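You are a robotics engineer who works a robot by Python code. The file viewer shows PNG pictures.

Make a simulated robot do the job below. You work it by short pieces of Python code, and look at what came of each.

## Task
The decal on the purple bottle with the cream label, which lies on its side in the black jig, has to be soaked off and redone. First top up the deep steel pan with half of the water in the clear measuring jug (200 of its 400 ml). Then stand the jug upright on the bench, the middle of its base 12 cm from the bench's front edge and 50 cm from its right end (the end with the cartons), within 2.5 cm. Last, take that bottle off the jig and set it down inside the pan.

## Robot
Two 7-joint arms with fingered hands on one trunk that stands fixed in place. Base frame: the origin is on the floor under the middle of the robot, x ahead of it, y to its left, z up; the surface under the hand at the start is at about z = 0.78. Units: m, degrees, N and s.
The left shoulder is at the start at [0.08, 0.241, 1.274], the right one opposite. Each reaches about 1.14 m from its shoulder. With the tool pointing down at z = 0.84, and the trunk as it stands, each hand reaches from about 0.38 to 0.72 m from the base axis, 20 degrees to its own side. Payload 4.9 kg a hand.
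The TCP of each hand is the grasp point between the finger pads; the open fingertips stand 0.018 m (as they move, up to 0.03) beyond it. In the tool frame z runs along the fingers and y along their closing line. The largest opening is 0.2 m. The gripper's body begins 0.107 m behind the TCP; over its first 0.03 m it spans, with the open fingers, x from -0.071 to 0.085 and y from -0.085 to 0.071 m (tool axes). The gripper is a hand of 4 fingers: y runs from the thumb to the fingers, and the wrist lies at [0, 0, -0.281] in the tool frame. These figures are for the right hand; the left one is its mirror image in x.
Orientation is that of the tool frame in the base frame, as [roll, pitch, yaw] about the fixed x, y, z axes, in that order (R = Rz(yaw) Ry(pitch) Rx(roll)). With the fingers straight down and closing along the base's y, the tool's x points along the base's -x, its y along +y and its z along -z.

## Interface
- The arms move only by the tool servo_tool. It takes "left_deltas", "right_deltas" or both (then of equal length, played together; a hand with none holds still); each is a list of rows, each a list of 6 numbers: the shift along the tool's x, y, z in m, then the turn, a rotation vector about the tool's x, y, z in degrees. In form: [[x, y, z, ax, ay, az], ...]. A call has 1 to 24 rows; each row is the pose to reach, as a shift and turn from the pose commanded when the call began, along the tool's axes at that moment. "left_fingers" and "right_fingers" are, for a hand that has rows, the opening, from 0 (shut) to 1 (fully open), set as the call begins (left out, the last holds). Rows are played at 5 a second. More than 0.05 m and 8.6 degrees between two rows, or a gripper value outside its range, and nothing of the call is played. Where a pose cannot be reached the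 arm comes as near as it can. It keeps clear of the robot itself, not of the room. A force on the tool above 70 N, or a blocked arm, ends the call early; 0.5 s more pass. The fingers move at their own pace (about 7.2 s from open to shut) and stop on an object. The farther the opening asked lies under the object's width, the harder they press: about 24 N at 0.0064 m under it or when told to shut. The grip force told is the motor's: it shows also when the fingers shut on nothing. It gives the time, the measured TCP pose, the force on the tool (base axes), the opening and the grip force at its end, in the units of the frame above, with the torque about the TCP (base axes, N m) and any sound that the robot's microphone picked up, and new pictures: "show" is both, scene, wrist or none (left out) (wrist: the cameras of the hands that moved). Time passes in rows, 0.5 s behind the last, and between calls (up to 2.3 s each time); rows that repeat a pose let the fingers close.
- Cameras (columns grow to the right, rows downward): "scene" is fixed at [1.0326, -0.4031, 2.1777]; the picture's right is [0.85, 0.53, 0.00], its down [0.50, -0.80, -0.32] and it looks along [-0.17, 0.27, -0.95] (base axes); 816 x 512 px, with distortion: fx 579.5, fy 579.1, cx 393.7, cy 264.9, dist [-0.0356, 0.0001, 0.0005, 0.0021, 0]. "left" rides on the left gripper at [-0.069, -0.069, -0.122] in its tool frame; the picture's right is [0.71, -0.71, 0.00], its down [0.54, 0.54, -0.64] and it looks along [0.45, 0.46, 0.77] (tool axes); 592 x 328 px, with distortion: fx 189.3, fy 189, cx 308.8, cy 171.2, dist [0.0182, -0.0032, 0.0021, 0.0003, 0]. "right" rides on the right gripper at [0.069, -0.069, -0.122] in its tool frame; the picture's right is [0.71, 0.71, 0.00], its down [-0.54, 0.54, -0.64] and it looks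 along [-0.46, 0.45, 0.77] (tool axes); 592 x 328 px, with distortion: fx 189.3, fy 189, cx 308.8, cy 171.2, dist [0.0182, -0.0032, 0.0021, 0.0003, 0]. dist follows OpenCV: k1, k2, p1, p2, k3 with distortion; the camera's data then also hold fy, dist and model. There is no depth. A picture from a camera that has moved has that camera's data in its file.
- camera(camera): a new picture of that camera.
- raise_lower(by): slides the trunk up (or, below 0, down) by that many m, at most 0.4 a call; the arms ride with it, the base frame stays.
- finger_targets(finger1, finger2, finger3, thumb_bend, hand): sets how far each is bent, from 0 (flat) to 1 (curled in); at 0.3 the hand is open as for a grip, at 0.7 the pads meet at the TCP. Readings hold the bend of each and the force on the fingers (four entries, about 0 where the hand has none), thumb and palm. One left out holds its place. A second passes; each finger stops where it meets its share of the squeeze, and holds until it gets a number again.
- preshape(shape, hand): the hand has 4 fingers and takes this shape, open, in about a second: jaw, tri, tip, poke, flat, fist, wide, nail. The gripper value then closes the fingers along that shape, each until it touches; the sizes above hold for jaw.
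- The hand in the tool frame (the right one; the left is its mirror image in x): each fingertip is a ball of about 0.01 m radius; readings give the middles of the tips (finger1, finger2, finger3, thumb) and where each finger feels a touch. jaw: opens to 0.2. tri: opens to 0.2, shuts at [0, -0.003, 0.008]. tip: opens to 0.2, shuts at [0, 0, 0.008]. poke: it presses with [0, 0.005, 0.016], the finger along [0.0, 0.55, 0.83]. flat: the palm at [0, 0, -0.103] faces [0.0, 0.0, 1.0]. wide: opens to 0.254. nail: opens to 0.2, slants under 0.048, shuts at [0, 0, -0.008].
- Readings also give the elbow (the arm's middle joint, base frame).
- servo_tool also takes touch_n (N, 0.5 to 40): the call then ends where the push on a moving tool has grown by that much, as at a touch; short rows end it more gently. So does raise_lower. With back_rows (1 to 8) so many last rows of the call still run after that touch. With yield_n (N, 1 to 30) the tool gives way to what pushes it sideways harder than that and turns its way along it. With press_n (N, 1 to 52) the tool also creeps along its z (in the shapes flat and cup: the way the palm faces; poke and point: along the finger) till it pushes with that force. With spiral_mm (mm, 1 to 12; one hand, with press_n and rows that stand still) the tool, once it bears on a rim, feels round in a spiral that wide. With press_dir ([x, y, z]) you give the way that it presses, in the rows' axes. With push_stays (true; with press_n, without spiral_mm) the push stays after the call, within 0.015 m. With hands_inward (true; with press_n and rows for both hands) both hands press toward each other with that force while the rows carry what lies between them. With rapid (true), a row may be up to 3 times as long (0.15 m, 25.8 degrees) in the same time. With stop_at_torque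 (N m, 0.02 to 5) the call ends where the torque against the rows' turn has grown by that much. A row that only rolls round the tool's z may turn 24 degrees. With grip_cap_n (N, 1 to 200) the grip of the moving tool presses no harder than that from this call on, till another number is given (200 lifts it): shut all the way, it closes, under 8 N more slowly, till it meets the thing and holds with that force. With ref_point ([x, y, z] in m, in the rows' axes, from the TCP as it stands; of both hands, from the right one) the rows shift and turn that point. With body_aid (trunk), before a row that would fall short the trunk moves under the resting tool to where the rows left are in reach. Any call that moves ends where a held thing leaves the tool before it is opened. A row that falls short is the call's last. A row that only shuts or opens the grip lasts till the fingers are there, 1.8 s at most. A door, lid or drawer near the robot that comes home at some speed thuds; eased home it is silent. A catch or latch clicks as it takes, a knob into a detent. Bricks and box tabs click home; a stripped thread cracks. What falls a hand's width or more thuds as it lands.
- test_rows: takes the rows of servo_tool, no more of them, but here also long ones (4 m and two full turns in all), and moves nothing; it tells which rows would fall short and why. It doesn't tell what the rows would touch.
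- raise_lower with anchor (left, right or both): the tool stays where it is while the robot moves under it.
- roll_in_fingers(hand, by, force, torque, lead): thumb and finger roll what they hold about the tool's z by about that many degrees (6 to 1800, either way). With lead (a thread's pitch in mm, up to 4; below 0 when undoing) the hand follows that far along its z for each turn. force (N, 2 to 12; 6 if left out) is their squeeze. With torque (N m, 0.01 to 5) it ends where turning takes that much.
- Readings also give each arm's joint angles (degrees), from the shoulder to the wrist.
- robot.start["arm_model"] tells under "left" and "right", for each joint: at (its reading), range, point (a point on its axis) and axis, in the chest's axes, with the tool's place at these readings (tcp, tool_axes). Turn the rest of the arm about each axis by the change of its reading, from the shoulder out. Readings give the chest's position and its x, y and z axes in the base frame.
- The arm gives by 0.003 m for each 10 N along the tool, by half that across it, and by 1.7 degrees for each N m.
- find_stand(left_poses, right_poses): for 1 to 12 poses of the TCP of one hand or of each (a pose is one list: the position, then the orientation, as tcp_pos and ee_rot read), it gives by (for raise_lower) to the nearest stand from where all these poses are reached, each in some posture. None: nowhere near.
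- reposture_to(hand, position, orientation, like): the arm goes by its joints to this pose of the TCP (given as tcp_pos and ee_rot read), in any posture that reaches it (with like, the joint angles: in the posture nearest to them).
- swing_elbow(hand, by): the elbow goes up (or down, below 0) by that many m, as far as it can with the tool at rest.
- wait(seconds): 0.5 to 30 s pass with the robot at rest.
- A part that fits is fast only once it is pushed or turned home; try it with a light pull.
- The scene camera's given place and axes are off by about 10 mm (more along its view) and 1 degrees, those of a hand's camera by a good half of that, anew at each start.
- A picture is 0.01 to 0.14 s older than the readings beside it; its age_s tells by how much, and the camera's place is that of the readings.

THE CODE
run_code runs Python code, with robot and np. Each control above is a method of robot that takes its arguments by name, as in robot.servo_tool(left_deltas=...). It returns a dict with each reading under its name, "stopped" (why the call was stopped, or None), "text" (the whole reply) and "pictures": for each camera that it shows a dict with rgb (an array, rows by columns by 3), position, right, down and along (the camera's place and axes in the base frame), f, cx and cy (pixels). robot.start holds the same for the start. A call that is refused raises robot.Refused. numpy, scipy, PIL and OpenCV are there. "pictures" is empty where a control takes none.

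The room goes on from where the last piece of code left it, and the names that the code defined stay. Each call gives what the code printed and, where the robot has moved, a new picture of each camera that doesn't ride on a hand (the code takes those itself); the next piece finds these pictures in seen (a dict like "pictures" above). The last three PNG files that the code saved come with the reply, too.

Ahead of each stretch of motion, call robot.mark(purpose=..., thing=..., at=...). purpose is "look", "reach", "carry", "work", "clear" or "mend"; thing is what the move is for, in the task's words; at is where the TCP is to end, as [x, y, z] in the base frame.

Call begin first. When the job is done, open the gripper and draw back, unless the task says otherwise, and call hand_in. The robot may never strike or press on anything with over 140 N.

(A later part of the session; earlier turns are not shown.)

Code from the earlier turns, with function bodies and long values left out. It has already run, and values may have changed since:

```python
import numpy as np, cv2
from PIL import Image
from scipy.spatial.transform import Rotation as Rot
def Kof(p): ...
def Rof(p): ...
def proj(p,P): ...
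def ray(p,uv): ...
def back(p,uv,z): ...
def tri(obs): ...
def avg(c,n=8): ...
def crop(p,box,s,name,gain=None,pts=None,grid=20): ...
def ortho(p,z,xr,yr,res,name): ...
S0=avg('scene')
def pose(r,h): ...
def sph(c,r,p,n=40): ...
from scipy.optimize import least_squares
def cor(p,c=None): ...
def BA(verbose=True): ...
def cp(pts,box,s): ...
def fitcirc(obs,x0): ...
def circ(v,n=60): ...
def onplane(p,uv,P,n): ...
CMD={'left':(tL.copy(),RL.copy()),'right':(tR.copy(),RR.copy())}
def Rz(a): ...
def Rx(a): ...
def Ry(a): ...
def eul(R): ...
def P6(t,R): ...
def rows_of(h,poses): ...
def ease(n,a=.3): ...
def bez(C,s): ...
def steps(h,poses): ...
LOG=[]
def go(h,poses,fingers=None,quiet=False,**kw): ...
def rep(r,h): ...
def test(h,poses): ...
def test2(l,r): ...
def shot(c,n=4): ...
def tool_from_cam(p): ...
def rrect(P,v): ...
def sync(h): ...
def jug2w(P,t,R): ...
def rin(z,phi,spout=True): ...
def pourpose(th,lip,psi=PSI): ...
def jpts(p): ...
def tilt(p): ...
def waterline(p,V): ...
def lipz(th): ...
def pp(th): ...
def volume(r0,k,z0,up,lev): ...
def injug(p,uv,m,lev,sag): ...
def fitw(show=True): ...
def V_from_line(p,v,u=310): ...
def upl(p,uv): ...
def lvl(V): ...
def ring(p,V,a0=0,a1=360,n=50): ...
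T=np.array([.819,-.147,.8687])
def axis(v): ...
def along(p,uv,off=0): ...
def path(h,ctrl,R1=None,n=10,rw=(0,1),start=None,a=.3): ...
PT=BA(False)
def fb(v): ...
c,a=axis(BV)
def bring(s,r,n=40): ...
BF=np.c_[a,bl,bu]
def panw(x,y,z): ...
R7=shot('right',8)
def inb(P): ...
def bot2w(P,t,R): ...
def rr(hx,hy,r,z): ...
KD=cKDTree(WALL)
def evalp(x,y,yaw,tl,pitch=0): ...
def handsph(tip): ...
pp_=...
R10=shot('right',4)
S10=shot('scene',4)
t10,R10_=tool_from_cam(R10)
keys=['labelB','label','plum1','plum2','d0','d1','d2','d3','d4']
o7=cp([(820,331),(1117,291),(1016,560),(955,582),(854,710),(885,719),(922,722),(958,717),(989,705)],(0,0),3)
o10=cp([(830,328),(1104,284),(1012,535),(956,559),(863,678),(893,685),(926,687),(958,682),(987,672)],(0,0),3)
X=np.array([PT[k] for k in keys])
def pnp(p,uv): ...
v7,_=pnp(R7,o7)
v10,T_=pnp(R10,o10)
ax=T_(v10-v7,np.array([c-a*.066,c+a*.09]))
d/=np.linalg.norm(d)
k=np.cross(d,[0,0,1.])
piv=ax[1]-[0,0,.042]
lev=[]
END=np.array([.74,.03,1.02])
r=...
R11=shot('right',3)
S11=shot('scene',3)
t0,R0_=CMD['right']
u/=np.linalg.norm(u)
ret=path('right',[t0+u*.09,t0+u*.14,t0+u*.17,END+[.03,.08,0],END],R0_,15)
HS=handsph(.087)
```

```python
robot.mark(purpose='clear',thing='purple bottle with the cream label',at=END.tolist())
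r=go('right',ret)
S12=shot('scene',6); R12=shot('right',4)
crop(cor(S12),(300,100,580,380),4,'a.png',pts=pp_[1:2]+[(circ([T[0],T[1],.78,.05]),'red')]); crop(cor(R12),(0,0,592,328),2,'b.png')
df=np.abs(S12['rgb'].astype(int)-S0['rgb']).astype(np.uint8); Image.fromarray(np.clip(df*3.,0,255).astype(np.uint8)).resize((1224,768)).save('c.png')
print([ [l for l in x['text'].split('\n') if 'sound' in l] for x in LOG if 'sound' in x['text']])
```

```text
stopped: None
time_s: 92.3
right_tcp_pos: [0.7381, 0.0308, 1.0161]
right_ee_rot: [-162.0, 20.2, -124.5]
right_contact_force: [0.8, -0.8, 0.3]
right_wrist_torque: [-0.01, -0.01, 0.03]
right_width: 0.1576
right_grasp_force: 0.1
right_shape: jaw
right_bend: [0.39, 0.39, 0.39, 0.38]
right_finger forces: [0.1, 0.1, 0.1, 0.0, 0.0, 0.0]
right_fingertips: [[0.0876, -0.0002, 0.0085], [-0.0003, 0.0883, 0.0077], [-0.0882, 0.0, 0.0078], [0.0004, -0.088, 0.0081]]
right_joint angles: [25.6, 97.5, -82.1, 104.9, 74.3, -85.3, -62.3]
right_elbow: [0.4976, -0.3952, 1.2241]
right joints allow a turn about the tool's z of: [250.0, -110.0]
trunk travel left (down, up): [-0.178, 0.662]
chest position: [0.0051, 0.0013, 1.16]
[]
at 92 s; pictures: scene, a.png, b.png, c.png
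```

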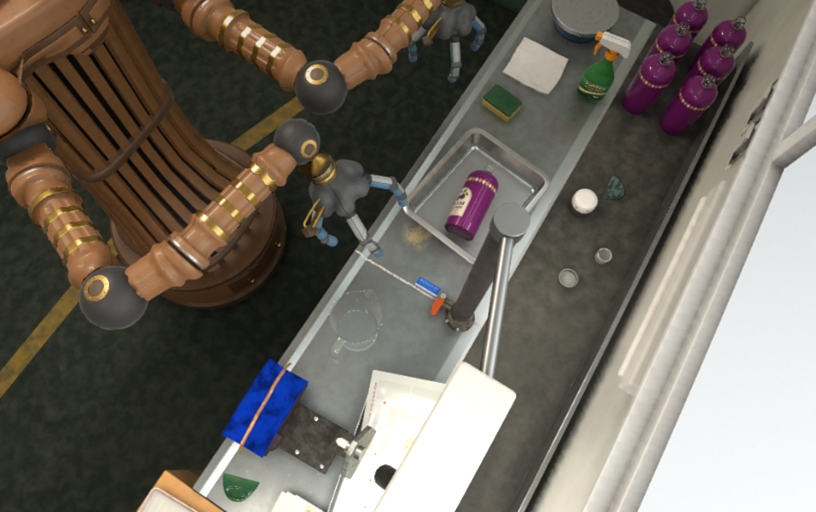

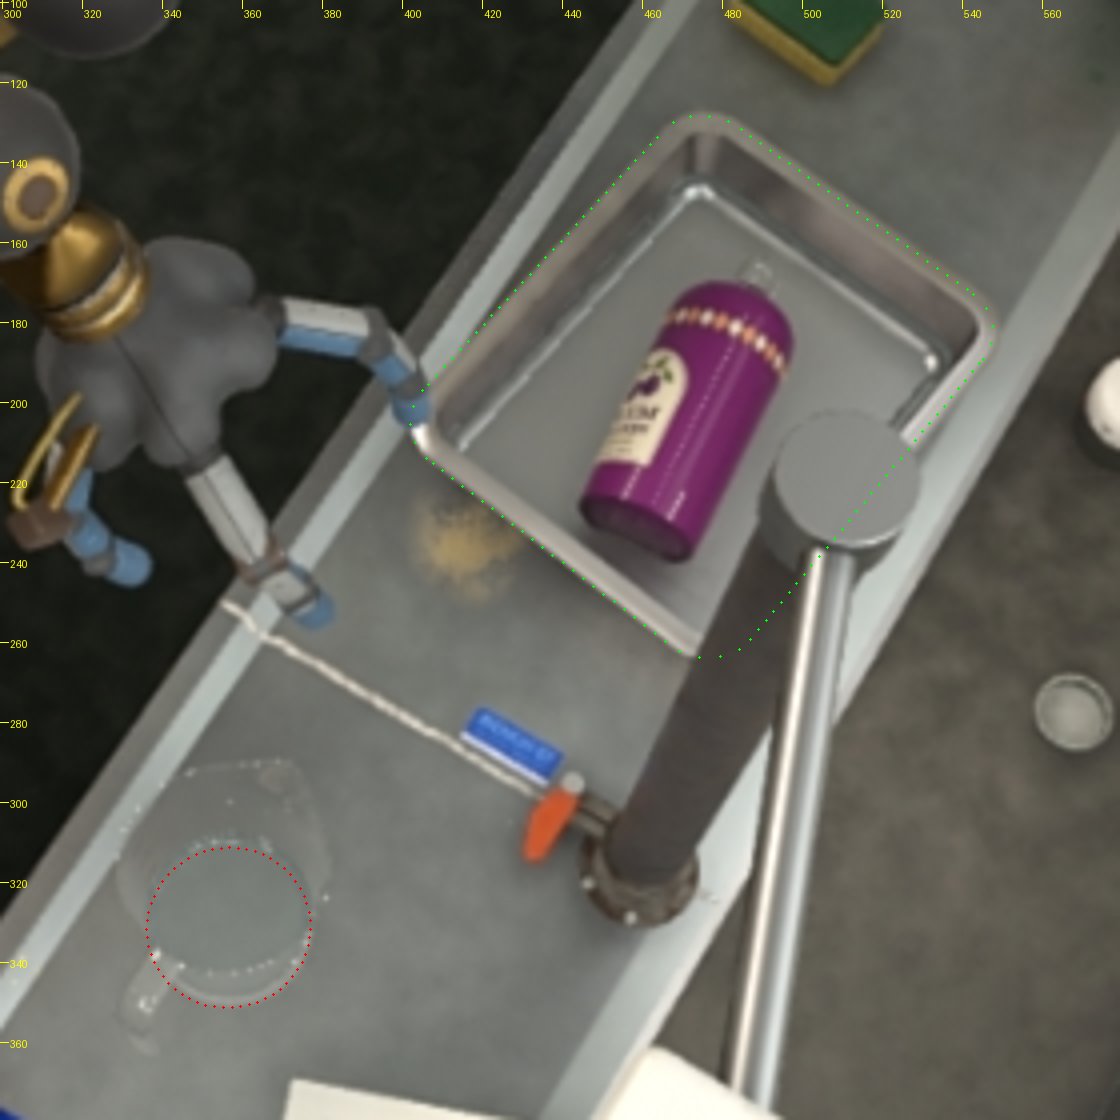

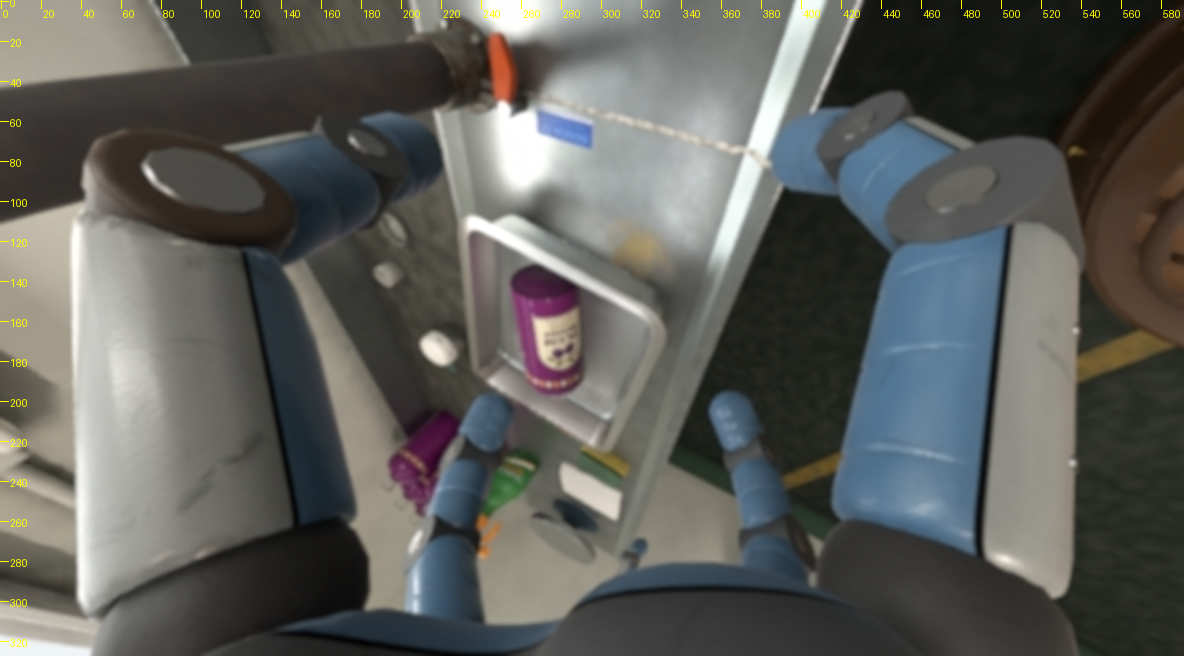

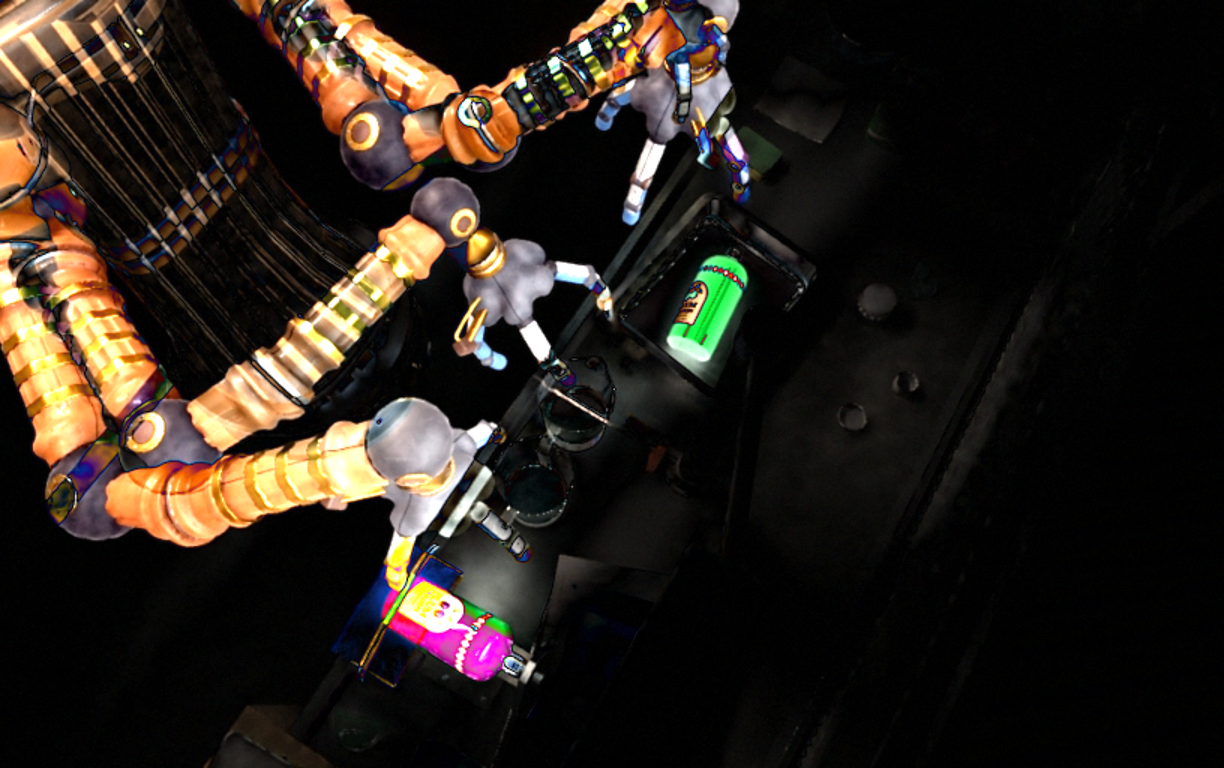

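Request:
hand_in()

```text
Handed in.
```

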